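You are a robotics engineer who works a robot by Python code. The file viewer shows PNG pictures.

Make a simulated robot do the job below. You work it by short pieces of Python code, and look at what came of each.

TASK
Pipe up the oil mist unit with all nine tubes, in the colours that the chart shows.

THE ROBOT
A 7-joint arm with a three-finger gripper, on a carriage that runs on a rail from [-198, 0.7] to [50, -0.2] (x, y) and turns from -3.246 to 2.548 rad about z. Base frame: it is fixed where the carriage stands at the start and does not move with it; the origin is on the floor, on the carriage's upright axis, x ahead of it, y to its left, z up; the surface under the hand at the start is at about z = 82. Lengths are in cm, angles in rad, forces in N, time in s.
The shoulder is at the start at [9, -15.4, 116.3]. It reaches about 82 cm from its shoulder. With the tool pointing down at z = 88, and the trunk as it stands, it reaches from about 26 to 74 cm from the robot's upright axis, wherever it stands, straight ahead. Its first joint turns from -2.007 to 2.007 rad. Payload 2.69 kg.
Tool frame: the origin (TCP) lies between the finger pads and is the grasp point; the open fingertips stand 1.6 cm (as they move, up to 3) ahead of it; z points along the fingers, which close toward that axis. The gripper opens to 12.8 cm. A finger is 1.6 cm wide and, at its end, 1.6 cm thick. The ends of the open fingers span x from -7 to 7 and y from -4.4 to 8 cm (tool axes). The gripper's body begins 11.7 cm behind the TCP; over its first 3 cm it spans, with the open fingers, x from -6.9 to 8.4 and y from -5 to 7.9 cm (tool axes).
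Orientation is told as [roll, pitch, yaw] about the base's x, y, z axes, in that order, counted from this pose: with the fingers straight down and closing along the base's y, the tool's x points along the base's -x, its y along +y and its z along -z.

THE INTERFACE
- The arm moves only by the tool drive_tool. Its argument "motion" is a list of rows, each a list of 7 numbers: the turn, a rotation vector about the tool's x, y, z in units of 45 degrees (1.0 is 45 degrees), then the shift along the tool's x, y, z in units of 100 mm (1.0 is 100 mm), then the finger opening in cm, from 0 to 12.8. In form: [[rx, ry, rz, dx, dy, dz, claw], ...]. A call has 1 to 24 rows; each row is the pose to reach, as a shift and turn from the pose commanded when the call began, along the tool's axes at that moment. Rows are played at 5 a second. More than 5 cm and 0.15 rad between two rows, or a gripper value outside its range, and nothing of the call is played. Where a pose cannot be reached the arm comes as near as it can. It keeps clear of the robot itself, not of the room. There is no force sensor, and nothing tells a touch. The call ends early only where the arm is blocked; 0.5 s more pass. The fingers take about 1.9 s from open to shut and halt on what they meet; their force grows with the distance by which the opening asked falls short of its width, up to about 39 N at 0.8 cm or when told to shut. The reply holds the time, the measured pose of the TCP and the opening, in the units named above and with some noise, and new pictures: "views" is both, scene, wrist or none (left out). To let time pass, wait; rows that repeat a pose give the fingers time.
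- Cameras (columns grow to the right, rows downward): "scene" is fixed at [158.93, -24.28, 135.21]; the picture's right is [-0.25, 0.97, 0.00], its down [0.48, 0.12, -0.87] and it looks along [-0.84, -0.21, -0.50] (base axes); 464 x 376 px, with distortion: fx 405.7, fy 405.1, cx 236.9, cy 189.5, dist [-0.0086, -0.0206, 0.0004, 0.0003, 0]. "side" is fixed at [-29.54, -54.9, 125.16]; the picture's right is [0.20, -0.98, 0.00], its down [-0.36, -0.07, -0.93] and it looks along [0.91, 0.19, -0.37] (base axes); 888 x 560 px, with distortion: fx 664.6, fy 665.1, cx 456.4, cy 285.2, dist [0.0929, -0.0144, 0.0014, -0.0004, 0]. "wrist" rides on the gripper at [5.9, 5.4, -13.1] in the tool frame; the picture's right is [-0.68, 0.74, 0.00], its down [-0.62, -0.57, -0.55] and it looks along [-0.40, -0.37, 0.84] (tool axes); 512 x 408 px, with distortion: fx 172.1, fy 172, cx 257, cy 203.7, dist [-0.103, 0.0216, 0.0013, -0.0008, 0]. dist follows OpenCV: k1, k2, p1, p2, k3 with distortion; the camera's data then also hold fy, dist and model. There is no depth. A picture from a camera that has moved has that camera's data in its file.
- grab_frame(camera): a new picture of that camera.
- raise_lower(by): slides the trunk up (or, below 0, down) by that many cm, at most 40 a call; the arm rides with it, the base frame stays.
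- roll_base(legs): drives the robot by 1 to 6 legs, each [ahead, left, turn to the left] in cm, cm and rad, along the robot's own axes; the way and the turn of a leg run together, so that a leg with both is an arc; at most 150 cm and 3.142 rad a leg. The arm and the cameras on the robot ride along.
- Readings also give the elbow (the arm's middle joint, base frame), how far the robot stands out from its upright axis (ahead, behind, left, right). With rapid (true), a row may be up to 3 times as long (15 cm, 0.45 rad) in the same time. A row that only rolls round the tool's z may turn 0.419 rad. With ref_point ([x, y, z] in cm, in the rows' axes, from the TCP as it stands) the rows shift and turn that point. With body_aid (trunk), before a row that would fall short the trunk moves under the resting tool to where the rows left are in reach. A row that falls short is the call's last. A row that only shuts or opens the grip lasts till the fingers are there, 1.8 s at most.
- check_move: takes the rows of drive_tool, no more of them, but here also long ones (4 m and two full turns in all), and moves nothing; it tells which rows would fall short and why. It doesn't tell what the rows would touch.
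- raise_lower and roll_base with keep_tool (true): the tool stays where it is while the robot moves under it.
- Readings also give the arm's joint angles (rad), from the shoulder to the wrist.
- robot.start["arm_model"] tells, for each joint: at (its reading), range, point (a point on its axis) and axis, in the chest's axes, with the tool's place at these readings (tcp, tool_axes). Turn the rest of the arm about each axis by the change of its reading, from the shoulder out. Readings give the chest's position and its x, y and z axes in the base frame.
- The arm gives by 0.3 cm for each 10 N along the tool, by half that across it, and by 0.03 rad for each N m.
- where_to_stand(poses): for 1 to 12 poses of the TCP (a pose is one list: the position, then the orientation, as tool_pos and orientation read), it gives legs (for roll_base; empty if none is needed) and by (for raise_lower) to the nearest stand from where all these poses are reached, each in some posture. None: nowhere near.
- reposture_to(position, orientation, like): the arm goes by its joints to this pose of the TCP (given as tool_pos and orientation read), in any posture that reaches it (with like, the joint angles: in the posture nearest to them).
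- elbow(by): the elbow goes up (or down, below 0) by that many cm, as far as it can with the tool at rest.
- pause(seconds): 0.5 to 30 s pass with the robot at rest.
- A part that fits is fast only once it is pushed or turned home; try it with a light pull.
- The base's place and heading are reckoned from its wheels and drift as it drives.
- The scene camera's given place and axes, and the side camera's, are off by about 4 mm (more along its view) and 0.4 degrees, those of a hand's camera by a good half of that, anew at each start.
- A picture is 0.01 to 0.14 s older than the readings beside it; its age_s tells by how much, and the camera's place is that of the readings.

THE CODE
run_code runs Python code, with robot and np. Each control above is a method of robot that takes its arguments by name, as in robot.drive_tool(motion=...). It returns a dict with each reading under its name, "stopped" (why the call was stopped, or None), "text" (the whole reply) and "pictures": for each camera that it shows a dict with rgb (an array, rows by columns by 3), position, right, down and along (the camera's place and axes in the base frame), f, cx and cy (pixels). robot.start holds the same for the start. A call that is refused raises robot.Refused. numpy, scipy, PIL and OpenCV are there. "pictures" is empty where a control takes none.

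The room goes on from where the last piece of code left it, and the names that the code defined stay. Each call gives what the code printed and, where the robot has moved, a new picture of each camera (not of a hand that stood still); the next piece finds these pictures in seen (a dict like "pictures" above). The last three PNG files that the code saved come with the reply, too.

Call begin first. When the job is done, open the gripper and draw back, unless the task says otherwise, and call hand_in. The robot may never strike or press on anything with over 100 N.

Request:
begin()

```text
The code runs in /workdir/runs/start0.
t: 0.0
tool_pos: [12.59, -40.82, 110.4]
orientation: [0.001, -0.001, 0.001]
opening: 12.79
joint angles: [1.381, 0.049, 0.009, 2.087, -0.34, 1.23, -1.77]
elbow: [9.41, -19.43, 146.98]
trunk travel left (down, up): [-80.0, 19.0]
robot x, y, heading: [-0.07, -0.16, -0.001]
stands out: [71.1, 219.0, 23.8, 45.9]
chest position: [0.02, -0.07, 118.16]
chest axes: [[1.0, 0.0, 0.0], [0.0, 1.0, 0.0], [0.0, 0.0, 1.0]]
at 0 s; pictures: scene, wrist, side
```

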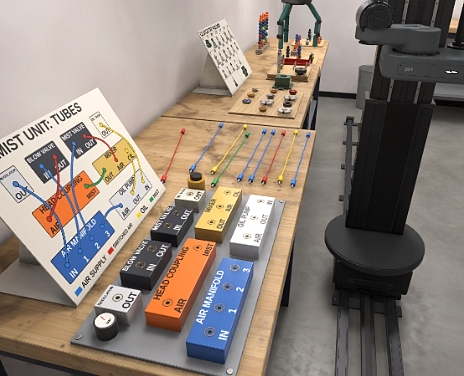

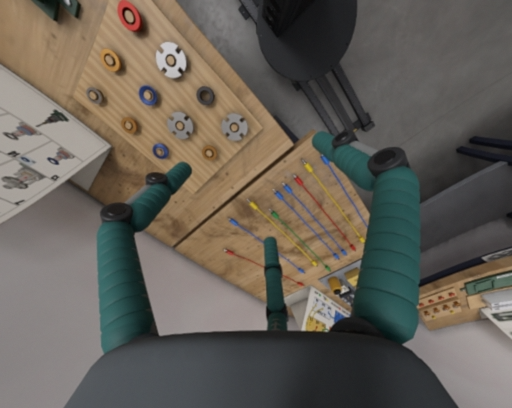

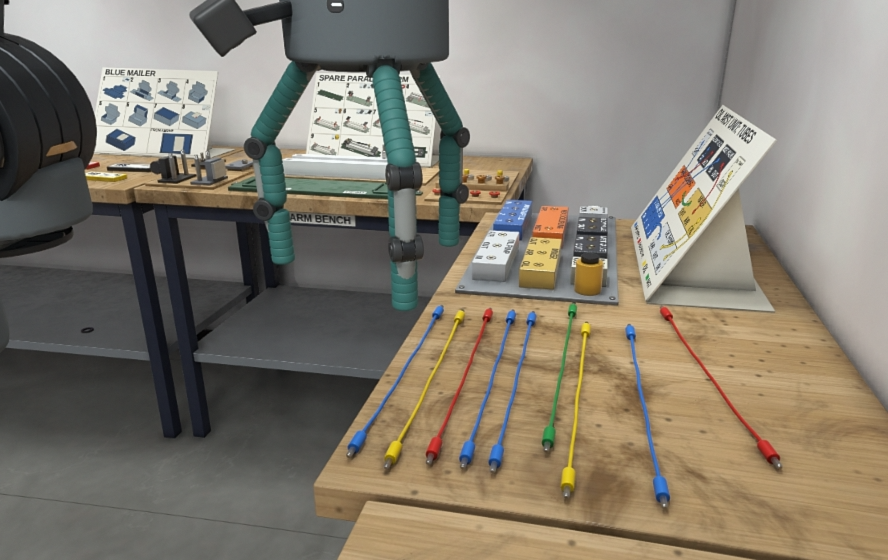

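```python
import cv2, json
from PIL import Image
s=robot.start
for k,v in s.items():
    if k!='pictures': print(k, v)
for k,p in s['pictures'].items():
    print(k,{a:b for a,b in p.items() if a!='rgb'})
def crop(rgb,box,sc,name):
    im=Image.fromarray(rgb).crop(box)
    im=im.resize((int(im.width*sc),int(im.height*sc)),Image.LANCZOS); im.save(name)
crop(s['pictures']['scene']['rgb'],(0,80,180,320),5,'a.png')
crop(s['pictures']['scene']['rgb'],(60,160,300,376),5,'b.png')
crop(s['pictures']['side']['rgb'],(440,90,800,330),4,'c.png')
```

```text
stopped None
text t: 0.0
tool_pos: [12.59, -40.82, 110.4]
orientation: [0.001, -0.001, 0.001]
opening: 12.79
joint angles: [1.381, 0.049, 0.009, 2.087, -0.34, 1.23, -1.77]
elbow: [9.41, -19.43, 146.98]
trunk travel left (down, up): [-80.0, 19.0]
robot x, y, heading: [-0.07, -0.16, -0.001]
stands out: [71.1, 219.0, 23.8, 45.9]
chest position: [0.02, -0.07, 118.16]
chest axes: [[1.0, 0.0, 0.0], [0.0, 1.0, 0.0], [0.0, 0.0, 1.0]]
t 0.0
tool_pos [12.59, -40.82, 110.4]
orientation [0.001, -0.001, 0.001]
opening 12.79
joint angles [1.381, 0.049, 0.009, 2.087, -0.34, 1.23, -1.77]
elbow [9.41, -19.43, 146.98]
trunk travel left (down, up) [-80.0, 19.0]
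robot x, y, heading [-0.07, -0.16, -0.001]
stands out [71.1, 219.0, 23.8, 45.9]
chest position [0.02, -0.07, 118.16]
chest axes [[1.0, 0.0, 0.0], [0.0, 1.0, 0.0], [0.0, 0.0, 1.0]]
arm_model {'at': [1.38056, 0.04904, 0.0082, 2.08654, -0.33982, 1.23063, -1.76941], 'range': [[-1.95477, 1.95477], [-2.35619, 2.35619], [-0.31416, 2.70526], [0.03491, 2.56563], [-2.86234, 2.86234], [-2.86234, 2.86234], [-3.00197, 3.00197]], 'point': [[6.0, 0.0, -10.0], [8.97, -15.42, -2.0], [8.97, -15.42, 0.0], [9.5, -19.13, 28.69], [10.65, -27.26, 28.0], [12.59, -40.85, 20.07], [12.59, -40.85, 13.07]], 'axis': [[0.0, 0.0, -1.0], [0.0, 0.0, -1.0], [0.99, 0.1408, 0.0], [0.99, 0.1408, 0.0], [0.1219, -0.8572, -0.5003], [0.8489, -0.1708, -0.5002], [0.0, 0.0, -1.0]], 'slides': [False, False, False, False, False, False, False], 'tcp': [12.58, -40.85, -7.93], 'tool_axes': [[-1.0, 0.0, 0.0], [0.0, 1.0, 0.0], [0.0, 0.0, -1.0]]}
scene {'position': array([158.93, -24.28, 135.21]), 'right': array([-0.246 ,  0.9693,  0.    ]), 'down': array([ 0.4814,  0.1222, -0.8679]), 'along': array([-0.8412, -0.2135, -0.4967]), 'f': 405.7, 'cx': 236.9, 'cy': 189.5, 'fy': 405.1, 'dist': array([-0.0086, -0.0206,  0.0004,  0.0003,  0.    ]), 'model': 'radial', 'age_s': 0.082}
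wrist {'position': array([  6.63, -35.48, 123.41]), 'right': array([ 6.764e-01,  7.366e-01, -2.000e-04]), 'down': array([ 0.6163, -0.5658,  0.5478]), 'along': array([ 0.4034, -0.3707, -0.8366]), 'f': 172.1, 'cx': 257.0, 'cy': 203.7, 'fy': 172.0, 'dist': array([-0.103 ,  0.0216,  0.0013, -0.0008,  0.    ]), 'model': 'radial', 'age_s': 0.084}
side {'position': array([-29.54, -54.9 , 125.16]), 'right': array([ 0.2   , -0.9798,  0.    ]), 'down': array([-0.3591, -0.0733, -0.9304]), 'along': array([ 0.9116,  0.1861, -0.3665]), 'f': 664.6, 'cx': 456.4, 'cy': 285.2, 'fy': 665.1, 'dist': array([ 0.0929, -0.0144,  0.0014, -0.0004,  0.    ]), 'model': 'radial', 'age_s': 0.092}
at 0 s; pictures: a.png, b.png, c.png
```

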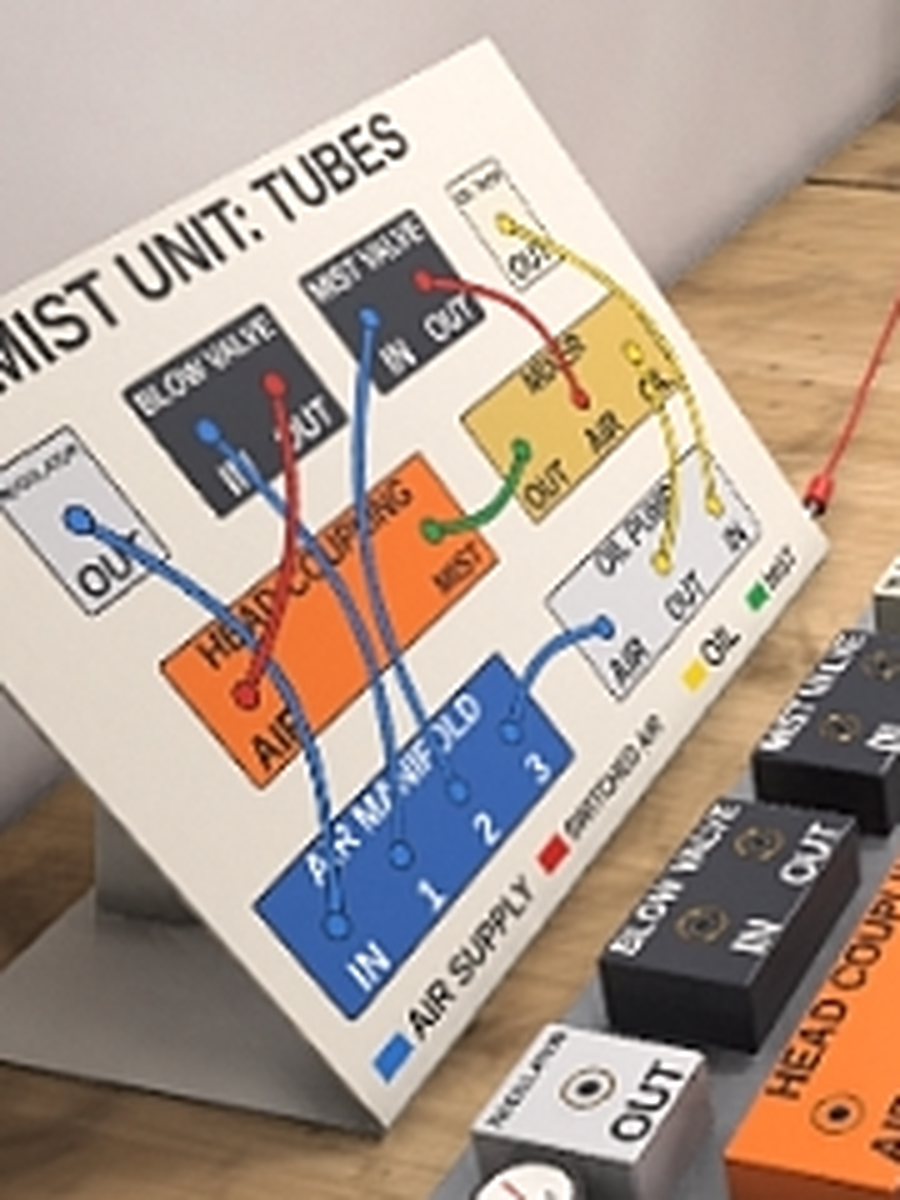

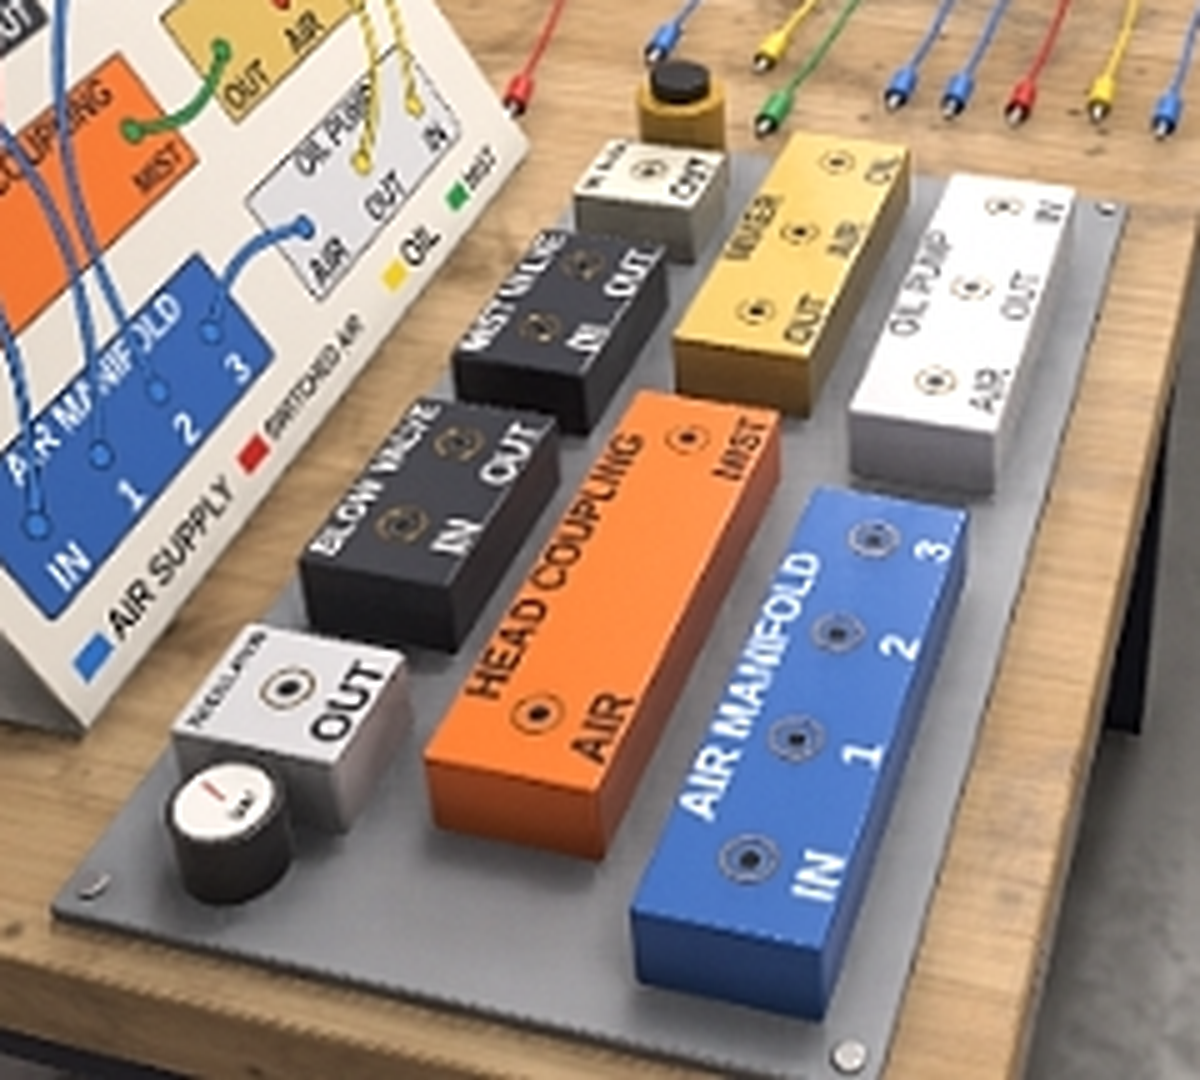

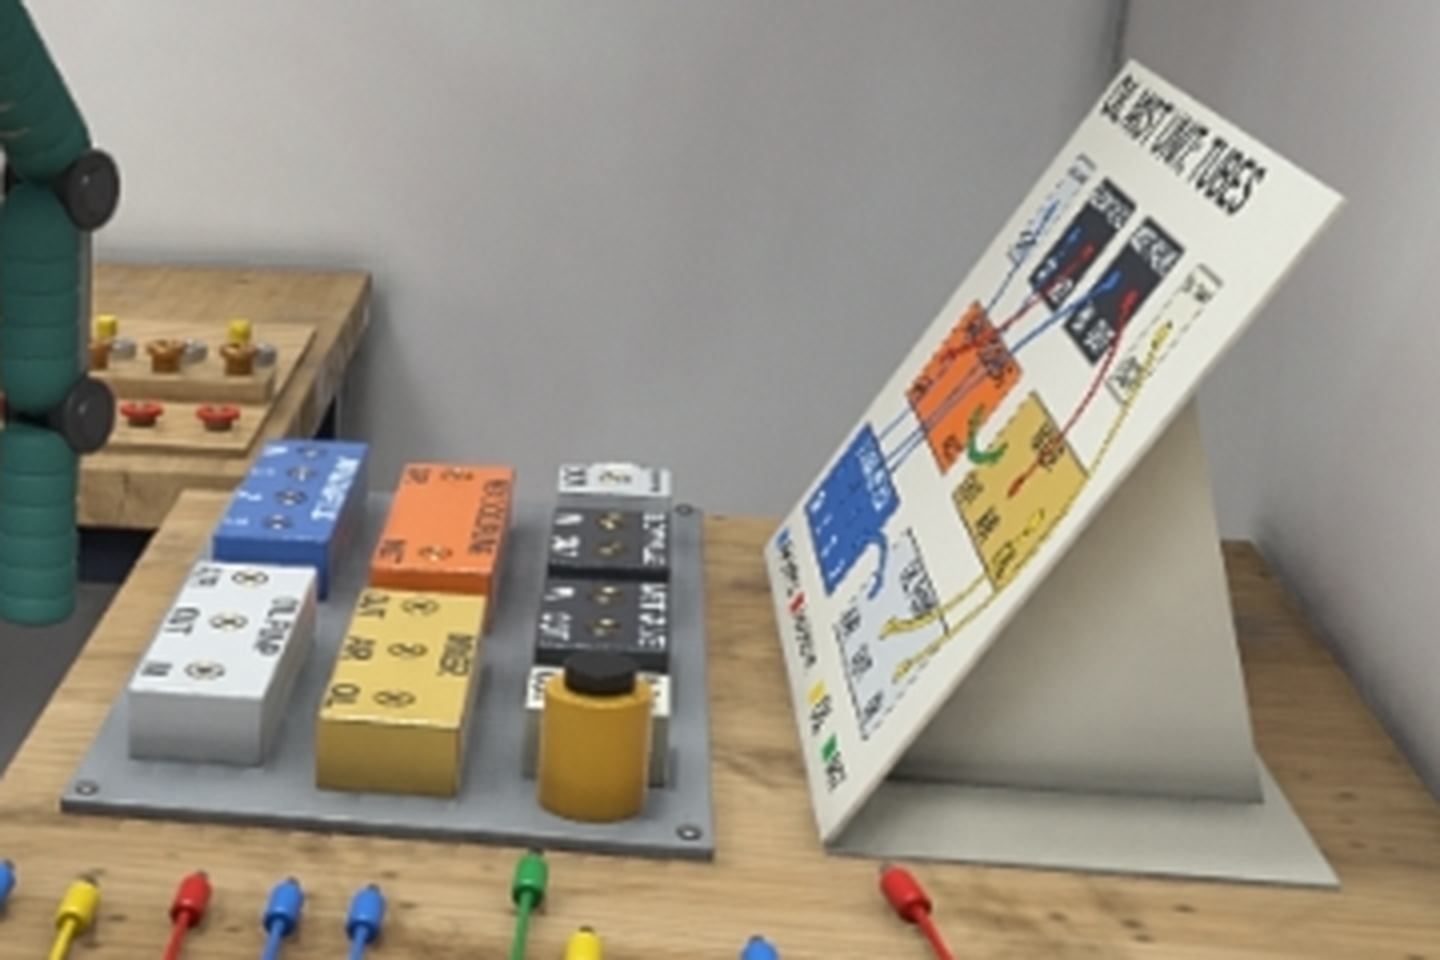

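```python
from scipy.spatial.transform import Rotation as Rot
from scipy.optimize import least_squares
np.set_printoptions(precision=3,suppress=True,linewidth=160)
def camR(c): return np.array([c['right'],c['down'],c['along']],float)
def camK(c): return np.array([[c['f'],0,c['cx']],[0,c['fy'],c['cy']],[0,0,1.]])
def proj(c,P):
    P=np.atleast_2d(np.array(P,float)); q=(P-c['position'])@camR(c).T
    x=q[:,0]/q[:,2]; y=q[:,1]/q[:,2]; k1,k2,p1,p2,k3=c['dist']; r2=x*x+y*y
    f=1+k1*r2+k2*r2*r2+k3*r2**3
    xd=x*f+2*p1*x*y+p2*(r2+2*x*x); yd=y*f+p1*(r2+2*y*y)+2*p2*x*y
    return np.stack([c['f']*xd+c['cx'],c['fy']*yd+c['cy']],1)
def ray(c,uv):
    uv=np.atleast_2d(np.array(uv,float))
    xd=(uv[:,0]-c['cx'])/c['f']; yd=(uv[:,1]-c['cy'])/c['fy']; x=xd.copy(); y=yd.copy(); k1,k2,p1,p2,k3=c['dist']
    for i in range(40):
        r2=x*x+y*y; f=1+k1*r2+k2*r2*r2+k3*r2**3
        x=(xd-(2*p1*x*y+p2*(r2+2*x*x)))/f; y=(yd-(p1*(r2+2*y*y)+2*p2*x*y))/f
    d=np.stack([x,y,np.ones_like(x)],1)@camR(c); return d/np.linalg.norm(d,axis=1,keepdims=True)
def onz(c,uv,z):
    d=ray(c,uv); return c['position']+d*((z-c['position'][2])/d[:,2])[:,None]
def tri(obs):
    A=np.zeros((3,3)); b=np.zeros(3)
    for c,uv in obs:
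        d=ray(c,uv)[0]; M=np.eye(3)-np.outer(d,d); A+=M; b+=M@c['position']
    P=np.linalg.solve(A,b); return P,[np.round(proj(c,P)[0]-uv,1) for c,uv in obs]
S=s['pictures']['scene']; D=s['pictures']['side']
def sb(u,v): return np.array([60+u/5-.5,160+v/5-.5])
def dc(u,v): return np.array([440+u/4-.5,90+v/4-.5])
pp={'pIN':((1002,206),(204,668)),'pOUT':((969,287),(228,622)),'pAIR':((935,381),(249,577)),'xOIL':((836,161),(394,697)),'xAIR':((798,232),(407,650)),'xOUT':((755,311),(420,606)),
'hMIST':((687,437),(434,553)),'hAIR':((538,713),(456,474)),'m3':((872,539),(279,522)),'m2':((837,633),(290,497)),'m1':((796,738),(300,473)),'mIN':((747,859),(310,452)),
'vOUT':((581,266),(604,626)),'vIN':((538,326),(606,595)),'bOUT':((457,441),(610,547)),'bIN':((401,524),(611,521)),'rOUT':((287,688),(615,477))}
for k,(a,b) in pp.items(): print(k,*tri([(S,sb(*a)),(D,dc(*b))]))
print(onz(S,sb(650,169),86))
near=[(351,452),(388,466),(431,459),(465,465),(495,468),(547,447),(567,495),(664,503),(777,465)]
far=[(441,306),(462,310),(490,309),(513,311),(533,312),(574,304),(586,323),(629,324),(662,307)]
for a,b in zip(near,far):
    A=onz(D,a,82.6)[0];B=onz(D,b,82.6)[0]; print(A,B,np.linalg.norm(A-B))
crop(D['rgb'],(330,400,600,520),5,'a.png')
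crop(D['rgb'],(180,0,500,320),3.5,'b.png')
```

```text
pIN [ 80.656 -38.633  86.8  ] [array([0.3, 0. ]), array([ 0.4, -0. ])]
pOUT [ 87.505 -38.698  86.752] [array([0.3, 0.1]), array([ 0.4, -0. ])]
pAIR [ 94.559 -38.631  86.803] [array([0., 0.]), array([ 0., -0.])]
xOIL [ 78.553 -47.146  86.788] [array([0.2, 0.1]), array([ 0.2, -0. ])]
xAIR [ 85.053 -47.137  86.755] [array([0.1, 0. ]), array([ 0.1, -0. ])]
xOUT [ 91.56  -47.155  86.785] [array([-0.1, -0. ]), array([-0.2,  0. ])]
hMIST [100.422 -47.13   86.793] [array([-0.3, -0.1]), array([-0.2,  0.1])]
hAIR [115.412 -47.11   86.924] [array([-0.9, -0.3]), array([-0.7,  0.2])]
m3 [104.448 -38.749  86.818] [array([-0.5, -0.1]), array([-0.4,  0. ])]
m2 [109.403 -38.697  86.822] [array([-0.6, -0.1]), array([-0.4,  0. ])]
m1 [114.357 -38.658  86.861] [array([-0.4, -0.1]), array([-0.3,  0. ])]
mIN [119.314 -38.676  86.812] [array([-0.2, -0. ]), array([-0.1,  0. ])]
vOUT [ 90.08  -55.636  86.787] [array([-0.4, -0.1]), array([-0.4,  0.2])]
vIN [ 94.853 -55.649  86.808] [array([-0.4, -0.1]), array([-0.4,  0.2])]
bOUT [102.864 -55.672  86.846] [array([-0.6, -0.2]), array([-0.6,  0.2])]
bIN [107.814 -55.633  86.807] [array([-0.7, -0.3]), array([-0.6,  0.3])]
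rOUT [116.344 -55.64   86.885] [array([-1.3, -0.5]), array([-0.9,  0.4])]
[[ 80.175 -56.021  86.   ]]
[ 26.779 -31.979  82.6  ] [ 66.83  -32.683  82.6  ] 40.05681987729812
[ 25.242 -36.536  82.6  ] [ 65.927 -36.323  82.6  ] 40.68527974696933
[ 27.237 -40.599  82.6  ] [ 67.218 -40.638  82.6  ] 39.98091022480875
[ 26.958 -44.274  82.6  ] [ 67.168 -44.34   82.6  ] 40.2108540566603
[ 27.097 -47.376  82.6  ] [ 67.417 -47.485  82.6  ] 40.32002099041664
[ 31.812 -52.321  82.6  ] [ 71.991 -53.692  82.6  ] 40.20274843039134
[ 24.452 -54.764  82.6  ] [ 64.911 -55.754  82.6  ] 40.47141986263555
[ 25.312 -63.729  82.6  ] [ 65.882 -62.09   82.6  ] 40.60391506302367
[ 33.904 -75.365  82.6  ] [ 73.619 -67.439  82.6  ] 40.49838239849869
at 0 s; pictures: a.png, b.png
```

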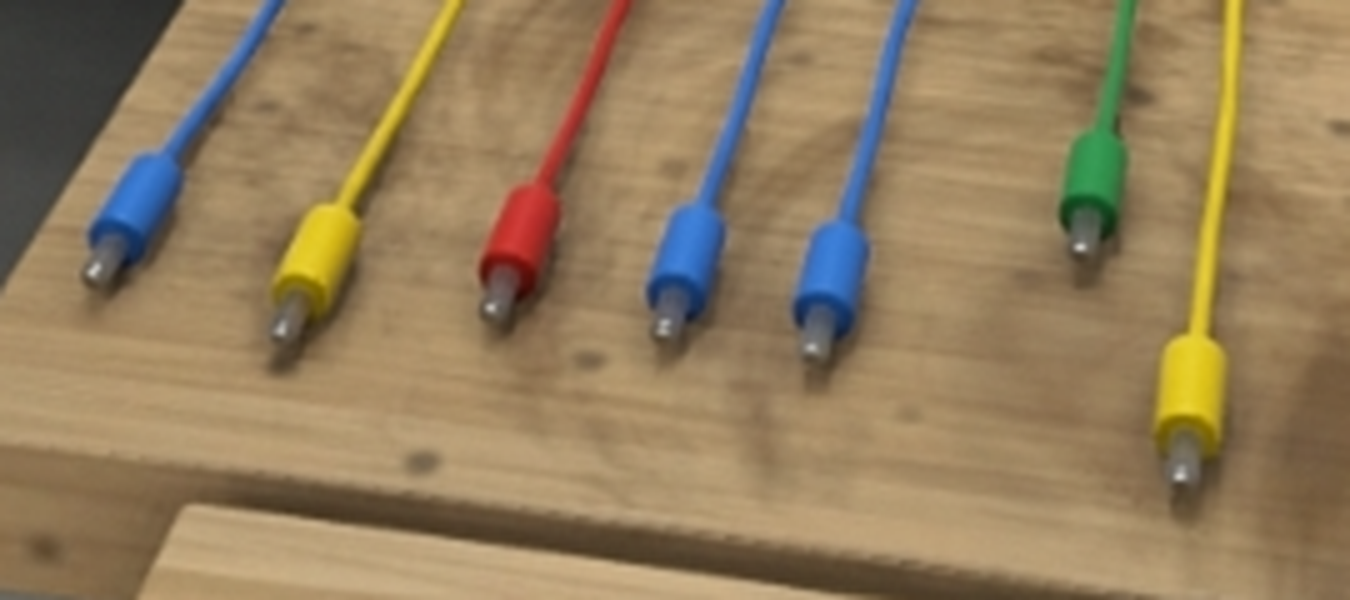

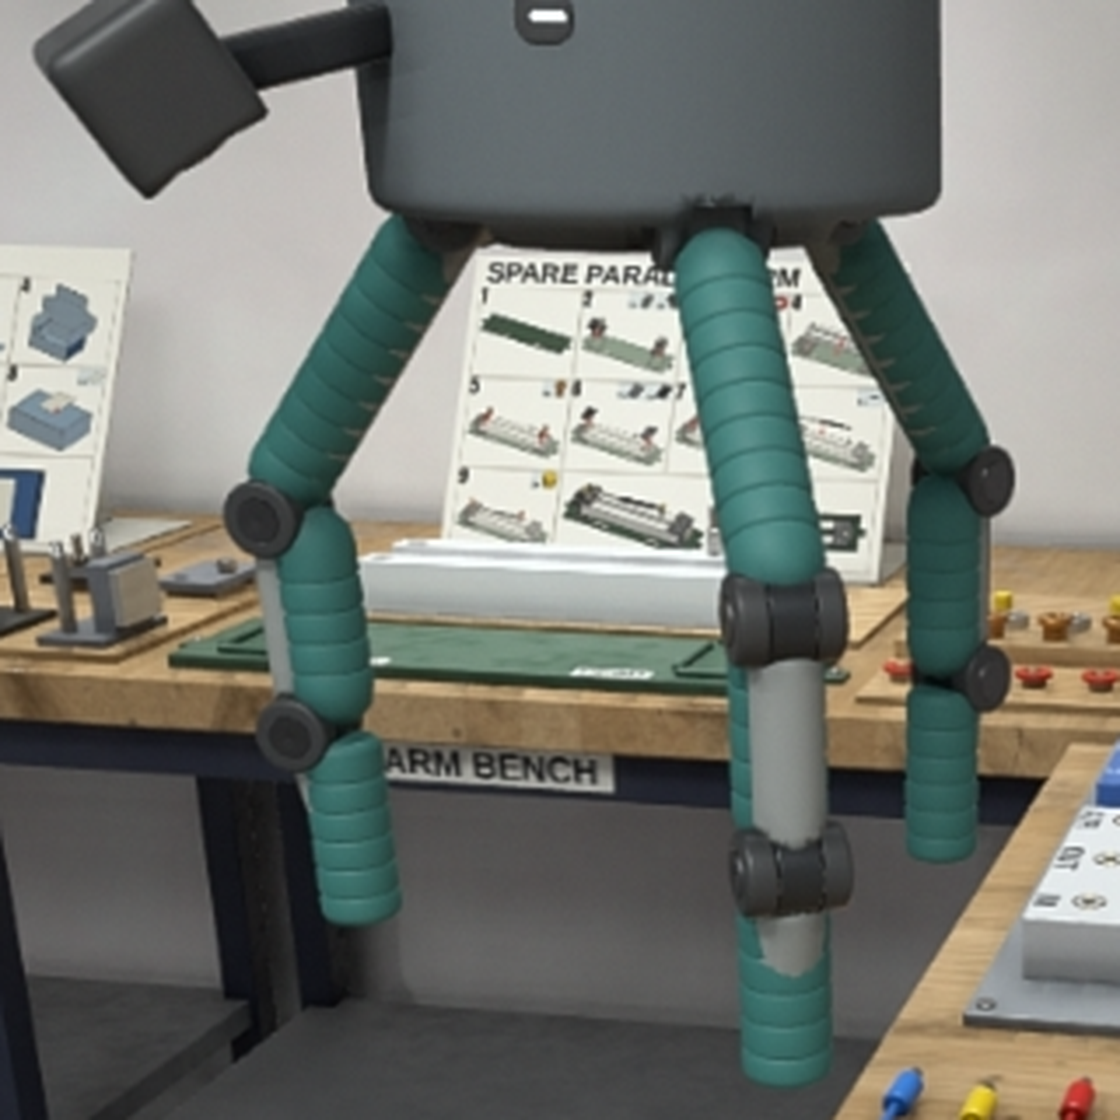

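```python
R0=np.diag([-1.,1,-1])
def Rof(o): return Rot.from_euler('xyz',o).as_matrix()@R0
def oof(R): return Rot.from_matrix(R@R0).as_euler('xyz')
class St: pass
st=St(); st.r=s; st.claw=12.8
def upd(r):
    st.r=r; st.p=np.array(r['tool_pos'],float); st.R=Rof(r['orientation']); st.q=np.array(r['joint angles']); st.open=r['opening']
    if r['stopped']: print('STOPPED',r['stopped'])
    return r
upd(s)
def show(): 
    r=st.r; print('t',r['t'],'p',st.p,'o',r['orientation'],'open',r['opening'],'q',st.q,'elbow',r['elbow'],'base',r['robot x, y, heading'],'chest',r['chest position'])
def grip(c,n=1):
    st.claw=c; return upd(robot.drive_tool(motion=[[0,0,0,0,0,0,c]]*n))
def grab(cam,n=1):
    ps=[robot.grab_frame(camera=cam)['pictures'][cam] for i in range(n)]
    p=dict(ps[-1]); p['avg']=np.mean([a['rgb'].astype(np.float32) for a in ps],0); p['rgb']=np.clip(p['avg']+.5,0,255).astype(np.uint8)
    p['position']=np.mean([a['position'] for a in ps],0)
    for k in ('right','down','along'): p[k]=np.mean([a[k] for a in ps],0)
    p['tp']=st.p.copy(); p['tR']=st.R.copy()
    return p
def mosaic(ims,name,cols=None):
    cols=cols or len(ims); h=max(i.shape[0] for i in ims); w=max(i.shape[1] for i in ims); rows=-(-len(ims)//cols)
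    M=np.zeros((h*rows,w*cols,3),np.uint8)
    for k,i in enumerate(ims): M[k//cols*h:k//cols*h+i.shape[0],k%cols*w:k%cols*w+i.shape[1]]=i
    Image.fromarray(M).save(name)
def zoom(rgb,box,sc):
    x0,y0,x1,y1=[int(round(v)) for v in box]
    pad=400; im=cv2.copyMakeBorder(rgb,pad,pad,pad,pad,cv2.BORDER_CONSTANT)
    return cv2.resize(im[y0+pad:y1+pad,x0+pad:x1+pad],None,fx=sc,fy=sc,interpolation=cv2.INTER_CUBIC)
A=[];B=[];fing={}
for c in (6,3,1.4,0):
    grip(c,2); show()
    d=grab('side',2); w=grab('wrist',2); fing[c]=(d,w)
    A.append(zoom(d['rgb'],(270,50,470,320),2)); B.append(zoom(w['rgb'],(120,100,400,380),2))
mosaic(A,'a.png'); mosaic(B,'b.png',2)
print(robot.grab_frame(camera='side')['text'])
```

```text
t 1.4 p [ 12.59 -40.81 110.4 ] o [0.001, -0.001, 0.001] open 5.99 q [ 1.381  0.049  0.009  2.087 -0.34   1.23  -1.77 ] elbow [9.41, -19.43, 146.98] base [-0.07, -0.16, -0.001] chest [0.02, -0.07, 118.16]
t 2.8 p [ 12.59 -40.81 110.4 ] o [0.001, -0.001, 0.001] open 2.99 q [ 1.381  0.049  0.009  2.087 -0.34   1.23  -1.77 ] elbow [9.41, -19.43, 146.98] base [-0.07, -0.16, -0.001] chest [0.02, -0.07, 118.16]
t 3.8 p [ 12.59 -40.81 110.4 ] o [0.001, -0.001, 0.001] open 1.38 q [ 1.381  0.049  0.009  2.087 -0.34   1.23  -1.77 ] elbow [9.41, -19.43, 146.98] base [-0.07, -0.16, -0.001] chest [0.02, -0.07, 118.16]
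t 4.5 p [ 12.59 -40.81 110.4 ] o [0.001, -0.001, 0.001] open 0.24 q [ 1.381  0.049  0.009  2.087 -0.34   1.23  -1.77 ] elbow [9.41, -19.43, 146.98] base [-0.07, -0.16, -0.001] chest [0.02, -0.07, 118.16]
taken
at 5 s; pictures: scene, wrist, side, a.png, b.png
```

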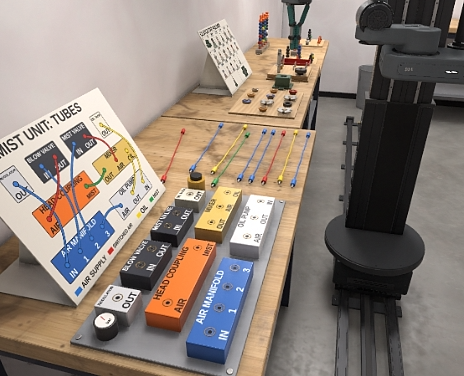

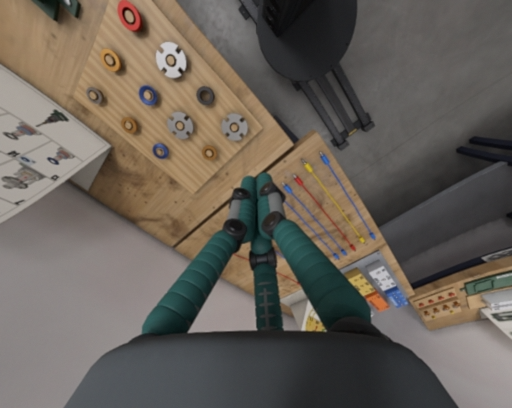

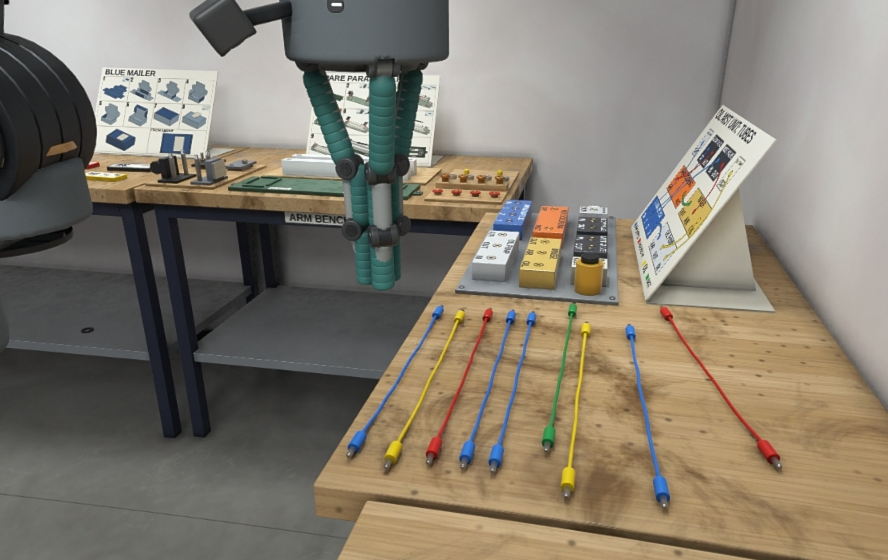

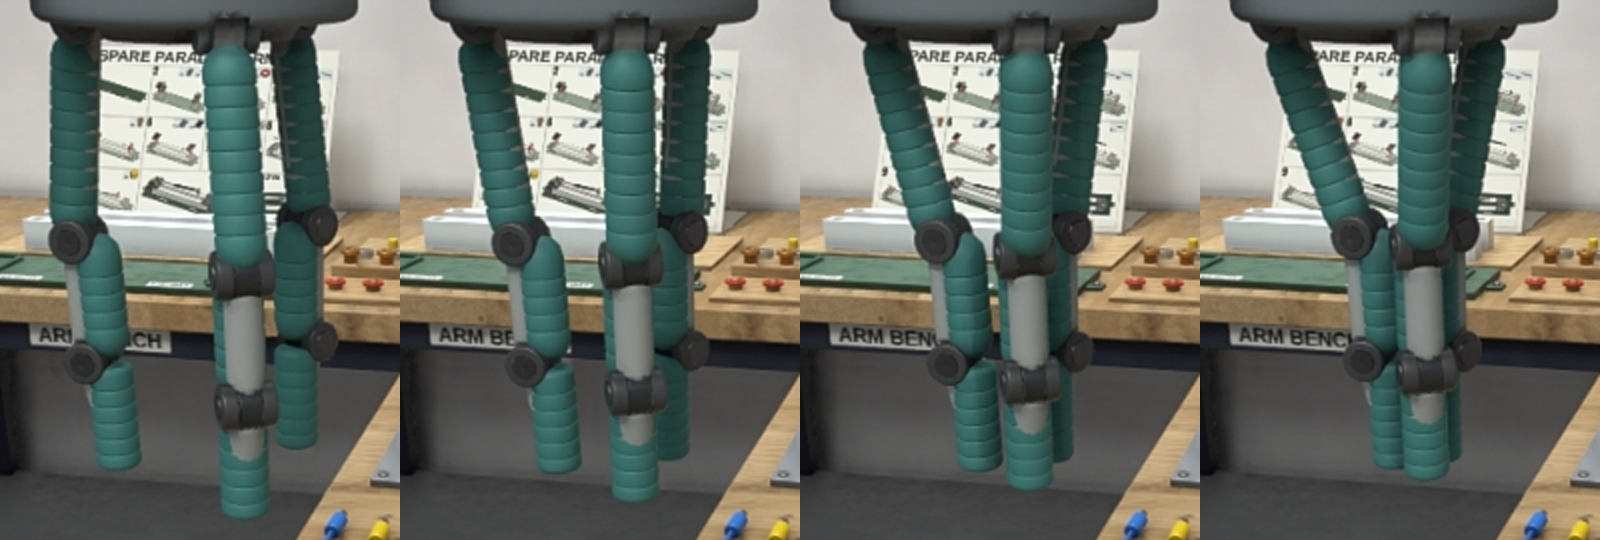

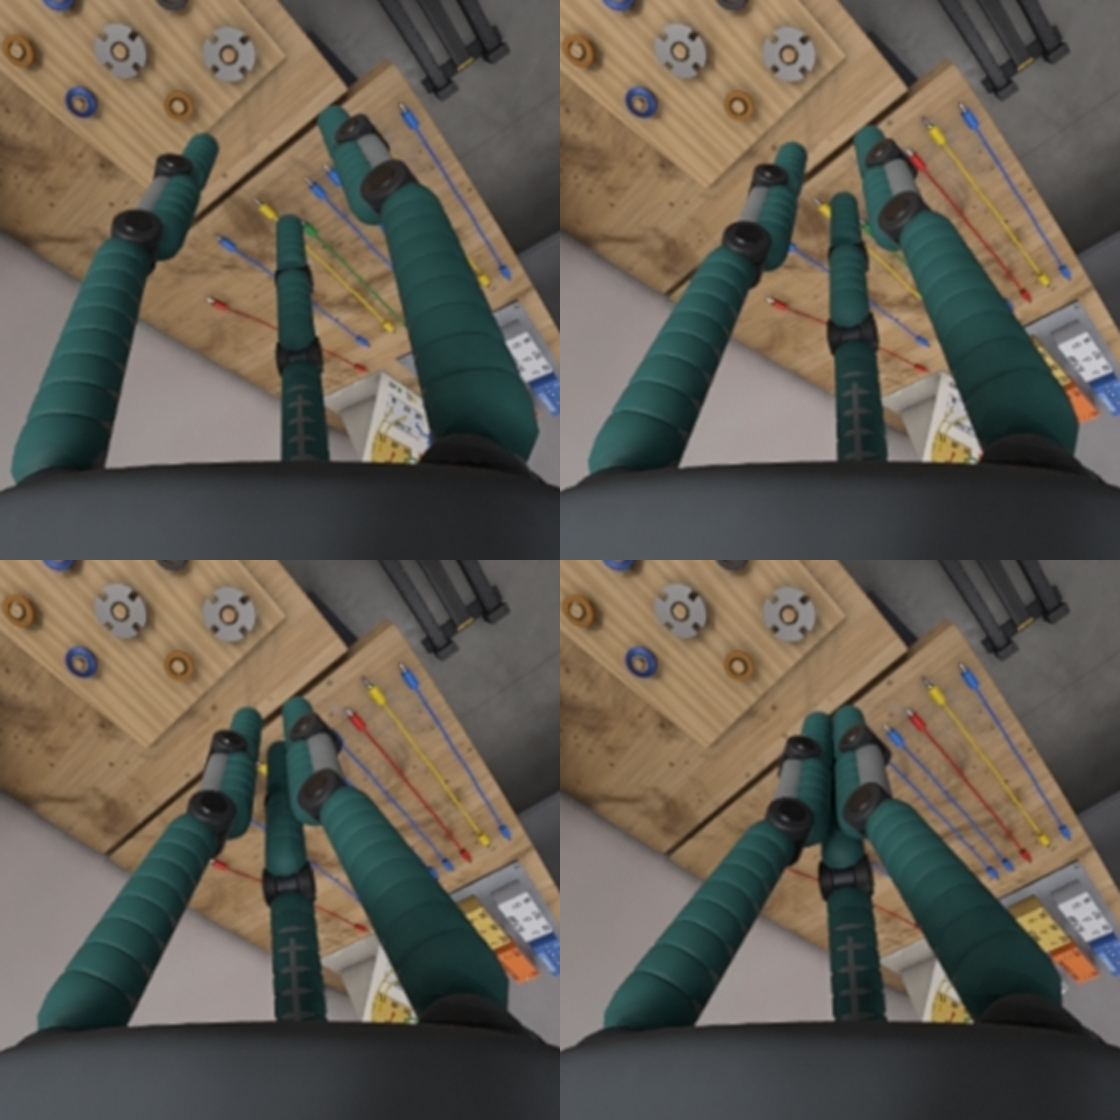

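```python
AM=s['arm_model']; AMp=np.array(AM['point']); AMa=np.array(AM['axis']); AMa/=np.linalg.norm(AMa,axis=1,keepdims=True); AMq=np.array(AM['at']); AMr=np.array(AM['range'])
def fk(q,cp=None,cR=None):
    if cp is None: cp=np.array(st.r['chest position']); cR=np.array(st.r['chest axes']).T
    R=cR.copy(); t=cp.copy(); pts=[]
    for i in range(7):
        pts.append(R@AMp[i]+t)
        Ri=Rot.from_rotvec(AMa[i]*(q[i]-AMq[i])).as_matrix()
        t=R@(AMp[i]-Ri@AMp[i])+t; R=R@Ri
    return R@np.array(AM['tcp'])+t, R@np.array(AM['tool_axes']).T, np.array(pts)
print(fk(st.q))
grip(3,2)
r=upd(robot.roll_base(legs=[[50,0,0],[0,0,-0.66]])); print(r['text']); print(fk(st.q))
```

```text
(array([ 12.572, -40.915, 110.199]), array([[-1.   , -0.001, -0.   ],
       [-0.001,  1.   ,  0.001],
       [ 0.   ,  0.001, -1.   ]]), array([[  6.02 ,  -0.07 , 108.16 ],
       [  8.983, -15.491, 116.16 ],
       [  8.983, -15.491, 118.16 ],
       [  9.515, -19.224, 146.847],
       [ 10.662, -27.354, 146.147],
       [ 12.595, -40.935, 138.199],
       [ 12.592, -40.93 , 131.199]]))
t: 10.4
tool_pos: [34.44, -40.14, 110.32]
orientation: [-0.001, -0.001, -0.665]
opening: 2.97
joint angles: [1.381, 0.049, 0.009, 2.086, -0.34, 1.23, -1.77]
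elbow: [45.63, -21.1, 147.23]
trunk travel left (down, up): [-80.0, 19.0]
robot x, y, heading: [50.03, -0.06, -0.665]
stands out: [24.2, 219.4, 23.8, 174.9]
chest position: [49.76, -0.16, 118.24]
chest axes: [[0.786, -0.6182, -0.0001], [0.6182, 0.786, -0.0001], [0.0002, 0.0, 1.0]]
(array([ 34.356, -40.056, 110.304]), array([[-0.786,  0.618, -0.001],
       [ 0.618,  0.786, -0.   ],
       [ 0.   , -0.   , -1.   ]]), array([[ 54.474,  -3.869, 108.239],
       [ 47.271, -17.822, 116.241],
       [ 47.272, -17.822, 118.241],
       [ 45.388, -21.085, 146.928],
       [ 41.263, -28.184, 146.237],
       [ 34.381, -40.061, 138.304],
       [ 34.377, -40.061, 131.304]]))
at 10 s; pictures: scene, wrist, side
```

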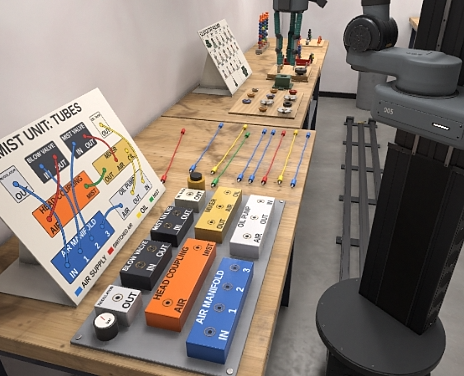

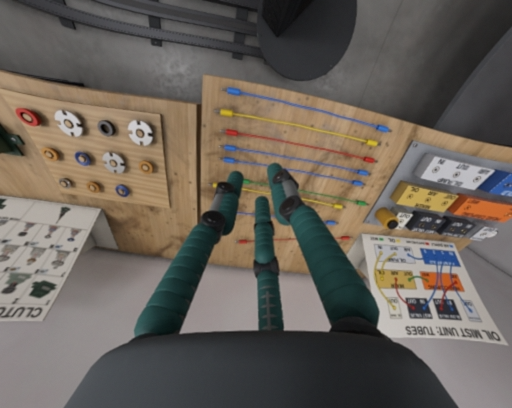

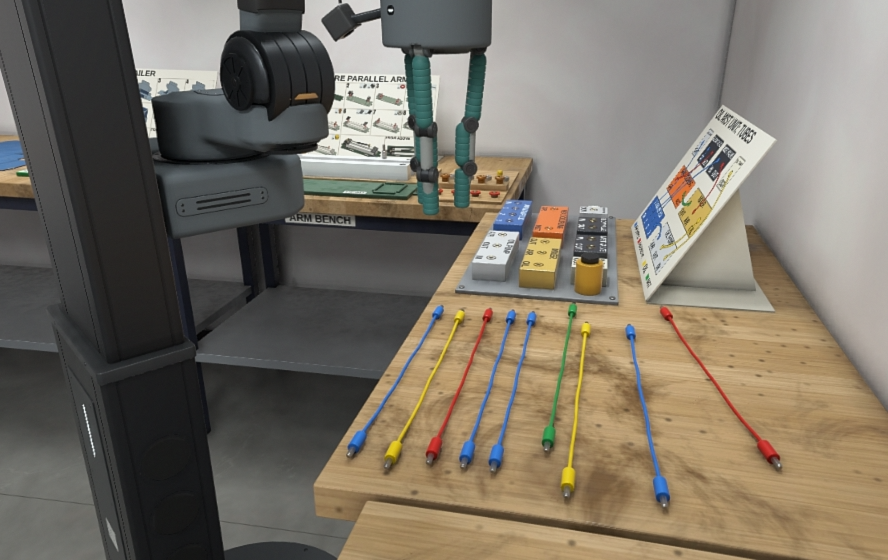

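```python
PORT={k:tri([(S,sb(*a)),(D,dc(*b))])[0] for k,(a,b) in pp.items()}
PORT['tOUT']=onz(S,sb(650,169),86.8)[0]
Z=np.array([0,0,1.])
def unit(v): v=np.array(v,float); return v/np.linalg.norm(v)
def rv(ax,a): return Rot.from_rotvec(unit(ax)*a).as_matrix()
def ik(p,R,q0,w=0.3):
    def f(q):
        a,b,_=fk(q); return np.r_[a-p,30*Rot.from_matrix(b@R.T).as_rotvec(),w*0.05*(q-q0)]
    r=least_squares(f,np.clip(q0,AMr[:,0]+.02,AMr[:,1]-.02),bounds=(AMr[:,0]+.01,AMr[:,1]-.01),max_nfev=60)
    return r.x,np.linalg.norm(r.fun[:6])
def rows_to(wps,p0=None,R0_=None,dl=3.0,da=0.12):
    # wps: list of (p,R,claw)
    p0=st.p if p0 is None else p0; R0_=st.R if R0_ is None else R0_
    out=[]; pa,Ra=p0,R0_
    for p,R,c in wps:
        w=Rot.from_matrix(Ra.T@R).as_rotvec(); n=max(1,int(np.ceil(max(np.linalg.norm(p-pa)/dl,np.linalg.norm(w)/da))))
        for i in range(1,n+1): out.append((pa+(p-pa)*i/n,Ra@Rot.from_rotvec(w*i/n).as_matrix(),c))
        pa,Ra=p,R
    return out
def enc(rows,p0,R0_): return [list(Rot.from_matrix(R0_.T@R).as_rotvec()/(np.pi/4))+list(R0_.T@(p-p0)/10)+[float(c)] for p,R,c in rows]
def play(rows,p0=None,R0_=None):
    p0=st.p.copy() if p0 is None else p0; R0_=st.R.copy() if R0_ is None else R0_
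    for i in range(0,len(rows),18):
        ch=rows[i:i+18]; r=upd(robot.drive_tool(motion=enc(ch,p0,R0_))); p0,R0_,st.claw=ch[-1]
        st.cp,st.cR=p0,R0_
        if r['stopped'] or 'short' in r['text']: print(r['text']); return False
    return True
def go(p=None,R=None,c=None,dl=3.0,da=0.12,fix=1):
    p=st.p.copy() if p is None else np.array(p,float); R=st.R.copy() if R is None else R; c=st.claw if c is None else c
    ok=play(rows_to([(p,R,c)],dl=dl,da=da))
    for i in range(fix):
        if ok and (np.linalg.norm(st.p-p)>0.03 or Rot.from_matrix(st.R.T@R).magnitude()>0.003): ok=play(rows_to([(p,R,c)],dl=1))
    return ok
def chk(wps):
    rows=[(np.array(p,float),R,st.claw) for p,R in wps]
    r=robot.check_move(motion=enc(rows,st.p,st.R)); return r['text']
# grasp frame G: y toward the 'top' finger, z along the tool. top finger azimuth in the tool frame: A 90, B -30, C 210
def toolR(zdir,ydir,top):
    z=unit(zdir); y=unit(ydir-z*np.dot(ydir,z)); G=np.stack([np.cross(y,z),y,z],1)
    return G@rv(Z,np.radians(90-top))
def insR(az,e,top):
    u=np.array([np.cos(az),np.sin(az),0]); return toolR(u*np.sin(e)-Z*np.cos(e),-u,top)
def pickR(az,e,top):
    u=np.array([np.cos(az),np.sin(az),0]); return toolR(u*np.cos(e)-Z*np.sin(e),Z,top)
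print(pickR(0,.5,-30)@np.array([np.cos(np.radians(-30)),np.sin(np.radians(-30)),0]))
rng=np.random.default_rng(0)
for k in ('rOUT','mIN','hAIR','bIN','m1','tOUT'):
  for e in (20,25,30,35,45):
    P=PORT[k]; az=np.arctan2(P[1],P[0]-50); R=insR(az,np.radians(e),-30); p=P+Z*2.2-R[:,2]*2.4
    W=p-R[:,2]*28; print(k,e,'az',round(az,2),'wrist',W,'rad',np.hypot(W[0]-50,W[1]).round(1),end=' ')
    q,er=ik(p,R,np.array([0,0,1,1,0,1,0.])); print(q,round(er,2))
```

```text
[0.479 0.    0.878]
rOUT 20 az -0.7 wrist [108.378 -48.959 117.652] rad 76.2 [ 0.03   0.     1.466  0.271 -0.33   1.199  0.196] 1.57
rOUT 25 az -0.7 wrist [106.5   -47.385 116.637] rad 73.7 [ 0.006  0.032  1.376  0.501 -0.253  0.965  0.259] 0.0
rOUT 30 az -0.7 wrist [104.698 -45.873 115.413] rad 71.4 [-0.072  0.135  1.225  0.899 -0.113  0.573  0.322] 0.0
rOUT 35 az -0.7 wrist [102.984 -44.436 113.988] rad 69.2 [-0.137  0.222  1.164  1.109  0.044  0.301  0.289] 0.0
rOUT 45 az -0.7 wrist [ 99.874 -41.827 110.581] rad 65.1 [ 0.149 -0.162  1.118  1.411  0.231 -0.203  0.429] 0.0
mIN 20 az -0.51 wrist [110.234 -33.61  117.578] rad 69.0 [-0.197  0.027  1.069  1.156 -0.177  0.659  0.372] 0.0
mIN 25 az -0.51 wrist [108.095 -32.416 116.563] rad 66.5 [-0.27   0.125  1.009  1.347 -0.086  0.404  0.396] 0.0
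mIN 30 az -0.51 wrist [106.04  -31.27  115.339] rad 64.2 [-0.339  0.219  0.975  1.496  0.087  0.171  0.319] 0.0
mIN 35 az -0.51 wrist [104.087 -30.18  113.914] rad 61.9 [-0.149 -0.042  0.951  1.648  0.292 -0.081  0.3  ] 0.0
mIN 45 az -0.51 wrist [100.542 -28.202 110.508] rad 57.9 [ 0.066 -0.349  0.983  1.812  0.34  -0.513  0.554] 0.0
hAIR 20 az -0.62 wrist [106.975 -41.034 117.69 ] rad 70.2 [-0.106  0.073  1.115  1.045 -0.184  0.734  0.32 ] 0.0
hAIR 25 az -0.62 wrist [104.987 -39.602 116.675] rad 67.8 [-0.168  0.157  1.045  1.255 -0.085  0.469  0.345] 0.0
hAIR 30 az -0.62 wrist [103.078 -38.227 115.451] rad 65.4 [-0.222  0.232  1.005  1.417  0.075  0.229  0.291] 0.0
hAIR 35 az -0.62 wrist [101.263 -36.92  114.026] rad 63.2 [-0.047 -0.005  0.974  1.579  0.267 -0.027  0.279] 0.0
hAIR 45 az -0.62 wrist [ 97.969 -34.548 110.62 ] rad 59.1 [ 0.102 -0.218  0.992  1.774  0.251 -0.476  0.577] 0.0
bIN 20 az -0.77 wrist [100.322 -48.424 117.573] rad 69.8 [-0.011  0.154  1.105  1.074 -0.159  0.713  0.278] 0.0
bIN 25 az -0.77 wrist [ 98.556 -46.725 116.559] rad 67.4 [-0.074  0.239  1.041  1.271 -0.043  0.457  0.281] 0.0
bIN 30 az -0.77 wrist [ 96.861 -45.094 115.334] rad 65.0 [-0.087  0.26   0.999  1.438  0.148  0.214  0.207] 0.0
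bIN 35 az -0.77 wrist [ 95.249 -43.543 113.909] rad 62.8 [ 0.164 -0.081  0.969  1.601  0.251 -0.046  0.31 ] 0.0
bIN 45 az -0.77 wrist [ 92.324 -40.728 110.503] rad 58.7 [ 0.138 -0.046  0.984  1.808  0.141 -0.505  0.646] 0.0
m1 20 az -0.54 wrist [105.444 -33.304 117.627] rad 64.7 [-0.216  0.1    0.927  1.486 -0.102  0.44   0.395] 0.0
m1 25 az -0.54 wrist [103.344 -32.043 116.613] rad 62.2 [-0.302  0.219  0.892  1.628  0.044  0.215  0.335] 0.0
m1 30 az -0.54 wrist [101.327 -30.831 115.388] rad 59.9 [-0.155  0.016  0.865  1.778  0.274 -0.031  0.277] 0.0
m1 35 az -0.54 wrist [ 99.41  -29.68  113.963] rad 57.6 [ 0.009 -0.22   0.868  1.879  0.291 -0.254  0.436] 0.0
m1 45 az -0.54 wrist [ 95.93  -27.589 110.557] rad 53.6 [ 0.107 -0.373  0.921  2.032  0.357 -0.697  0.657] 0.0
tOUT 20 az -1.06 wrist [ 76.329 -46.459 117.567] rad 53.4 [-0.043  0.682  0.73   1.983  0.723  0.142 -0.502] 0.0
tOUT 25 az -1.06 wrist [ 75.121 -44.328 116.552] rad 51.0 [ 0.43   0.004  0.68   2.222 -0.04  -0.228  0.636] 0.0
tOUT 30 az -1.06 wrist [ 73.961 -42.281 115.327] rad 48.6 [ 0.206  0.357  0.702  2.297 -0.121 -0.444  0.702] 0.0
tOUT 35 az -1.06 wrist [ 72.858 -40.335 113.902] rad 46.4 [ 0.089  0.552  0.743  2.351 -0.102 -0.655  0.714] 0.0
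tOUT 45 az -1.06 wrist [ 70.857 -36.803 110.496] rad 42.3 [-0.022  0.764  0.87   2.438 -0.009 -1.105  0.752] 0.0
at 10 s; pictures: none, as the robot has not moved
```

```python
rad=np.radians
R1=insR(-0.9,rad(30),-30)
print(chk([([60,-45,108],insR(-1.2,rad(15),-30)),([92,-47,102],R1)]))
go([60,-45,108],insR(-1.2,rad(15),-30),fix=0); show()
go([92,-47,102],R1,fix=0); show(); print(st.p-[92,-47,102],Rot.from_matrix(st.R@R1.T).as_rotvec())
w=grab('wrist',3); Image.fromarray(zoom(w['rgb'],(0,0,512,408),2.5)).save('a.png')
```

```text
every row is in reach
t 12.8 p [ 60.01 -44.92 107.96] o [0.132, -0.229, -1.743] open 2.97 q [ 0.613  0.363 -0.152  2.419 -0.016  0.745 -0.237] elbow [59.04, -17.9, 147.26] base [50.03, -0.06, -0.665] chest [49.79, -0.15, 118.24]
t 15.5 p [ 91.85 -46.93 102.33] o [0.284, -0.443, -1.485] open 2.97 q [0.035 0.22  0.321 2.264 0.36  0.047 0.122] elbow [73.87, -23.98, 144.49] base [50.02, -0.06, -0.665] chest [49.63, -0.23, 118.34]
[-0.15  0.07  0.33] [ 0.005 -0.002  0.004]
at 15 s; pictures: scene, wrist, side, a.png
```

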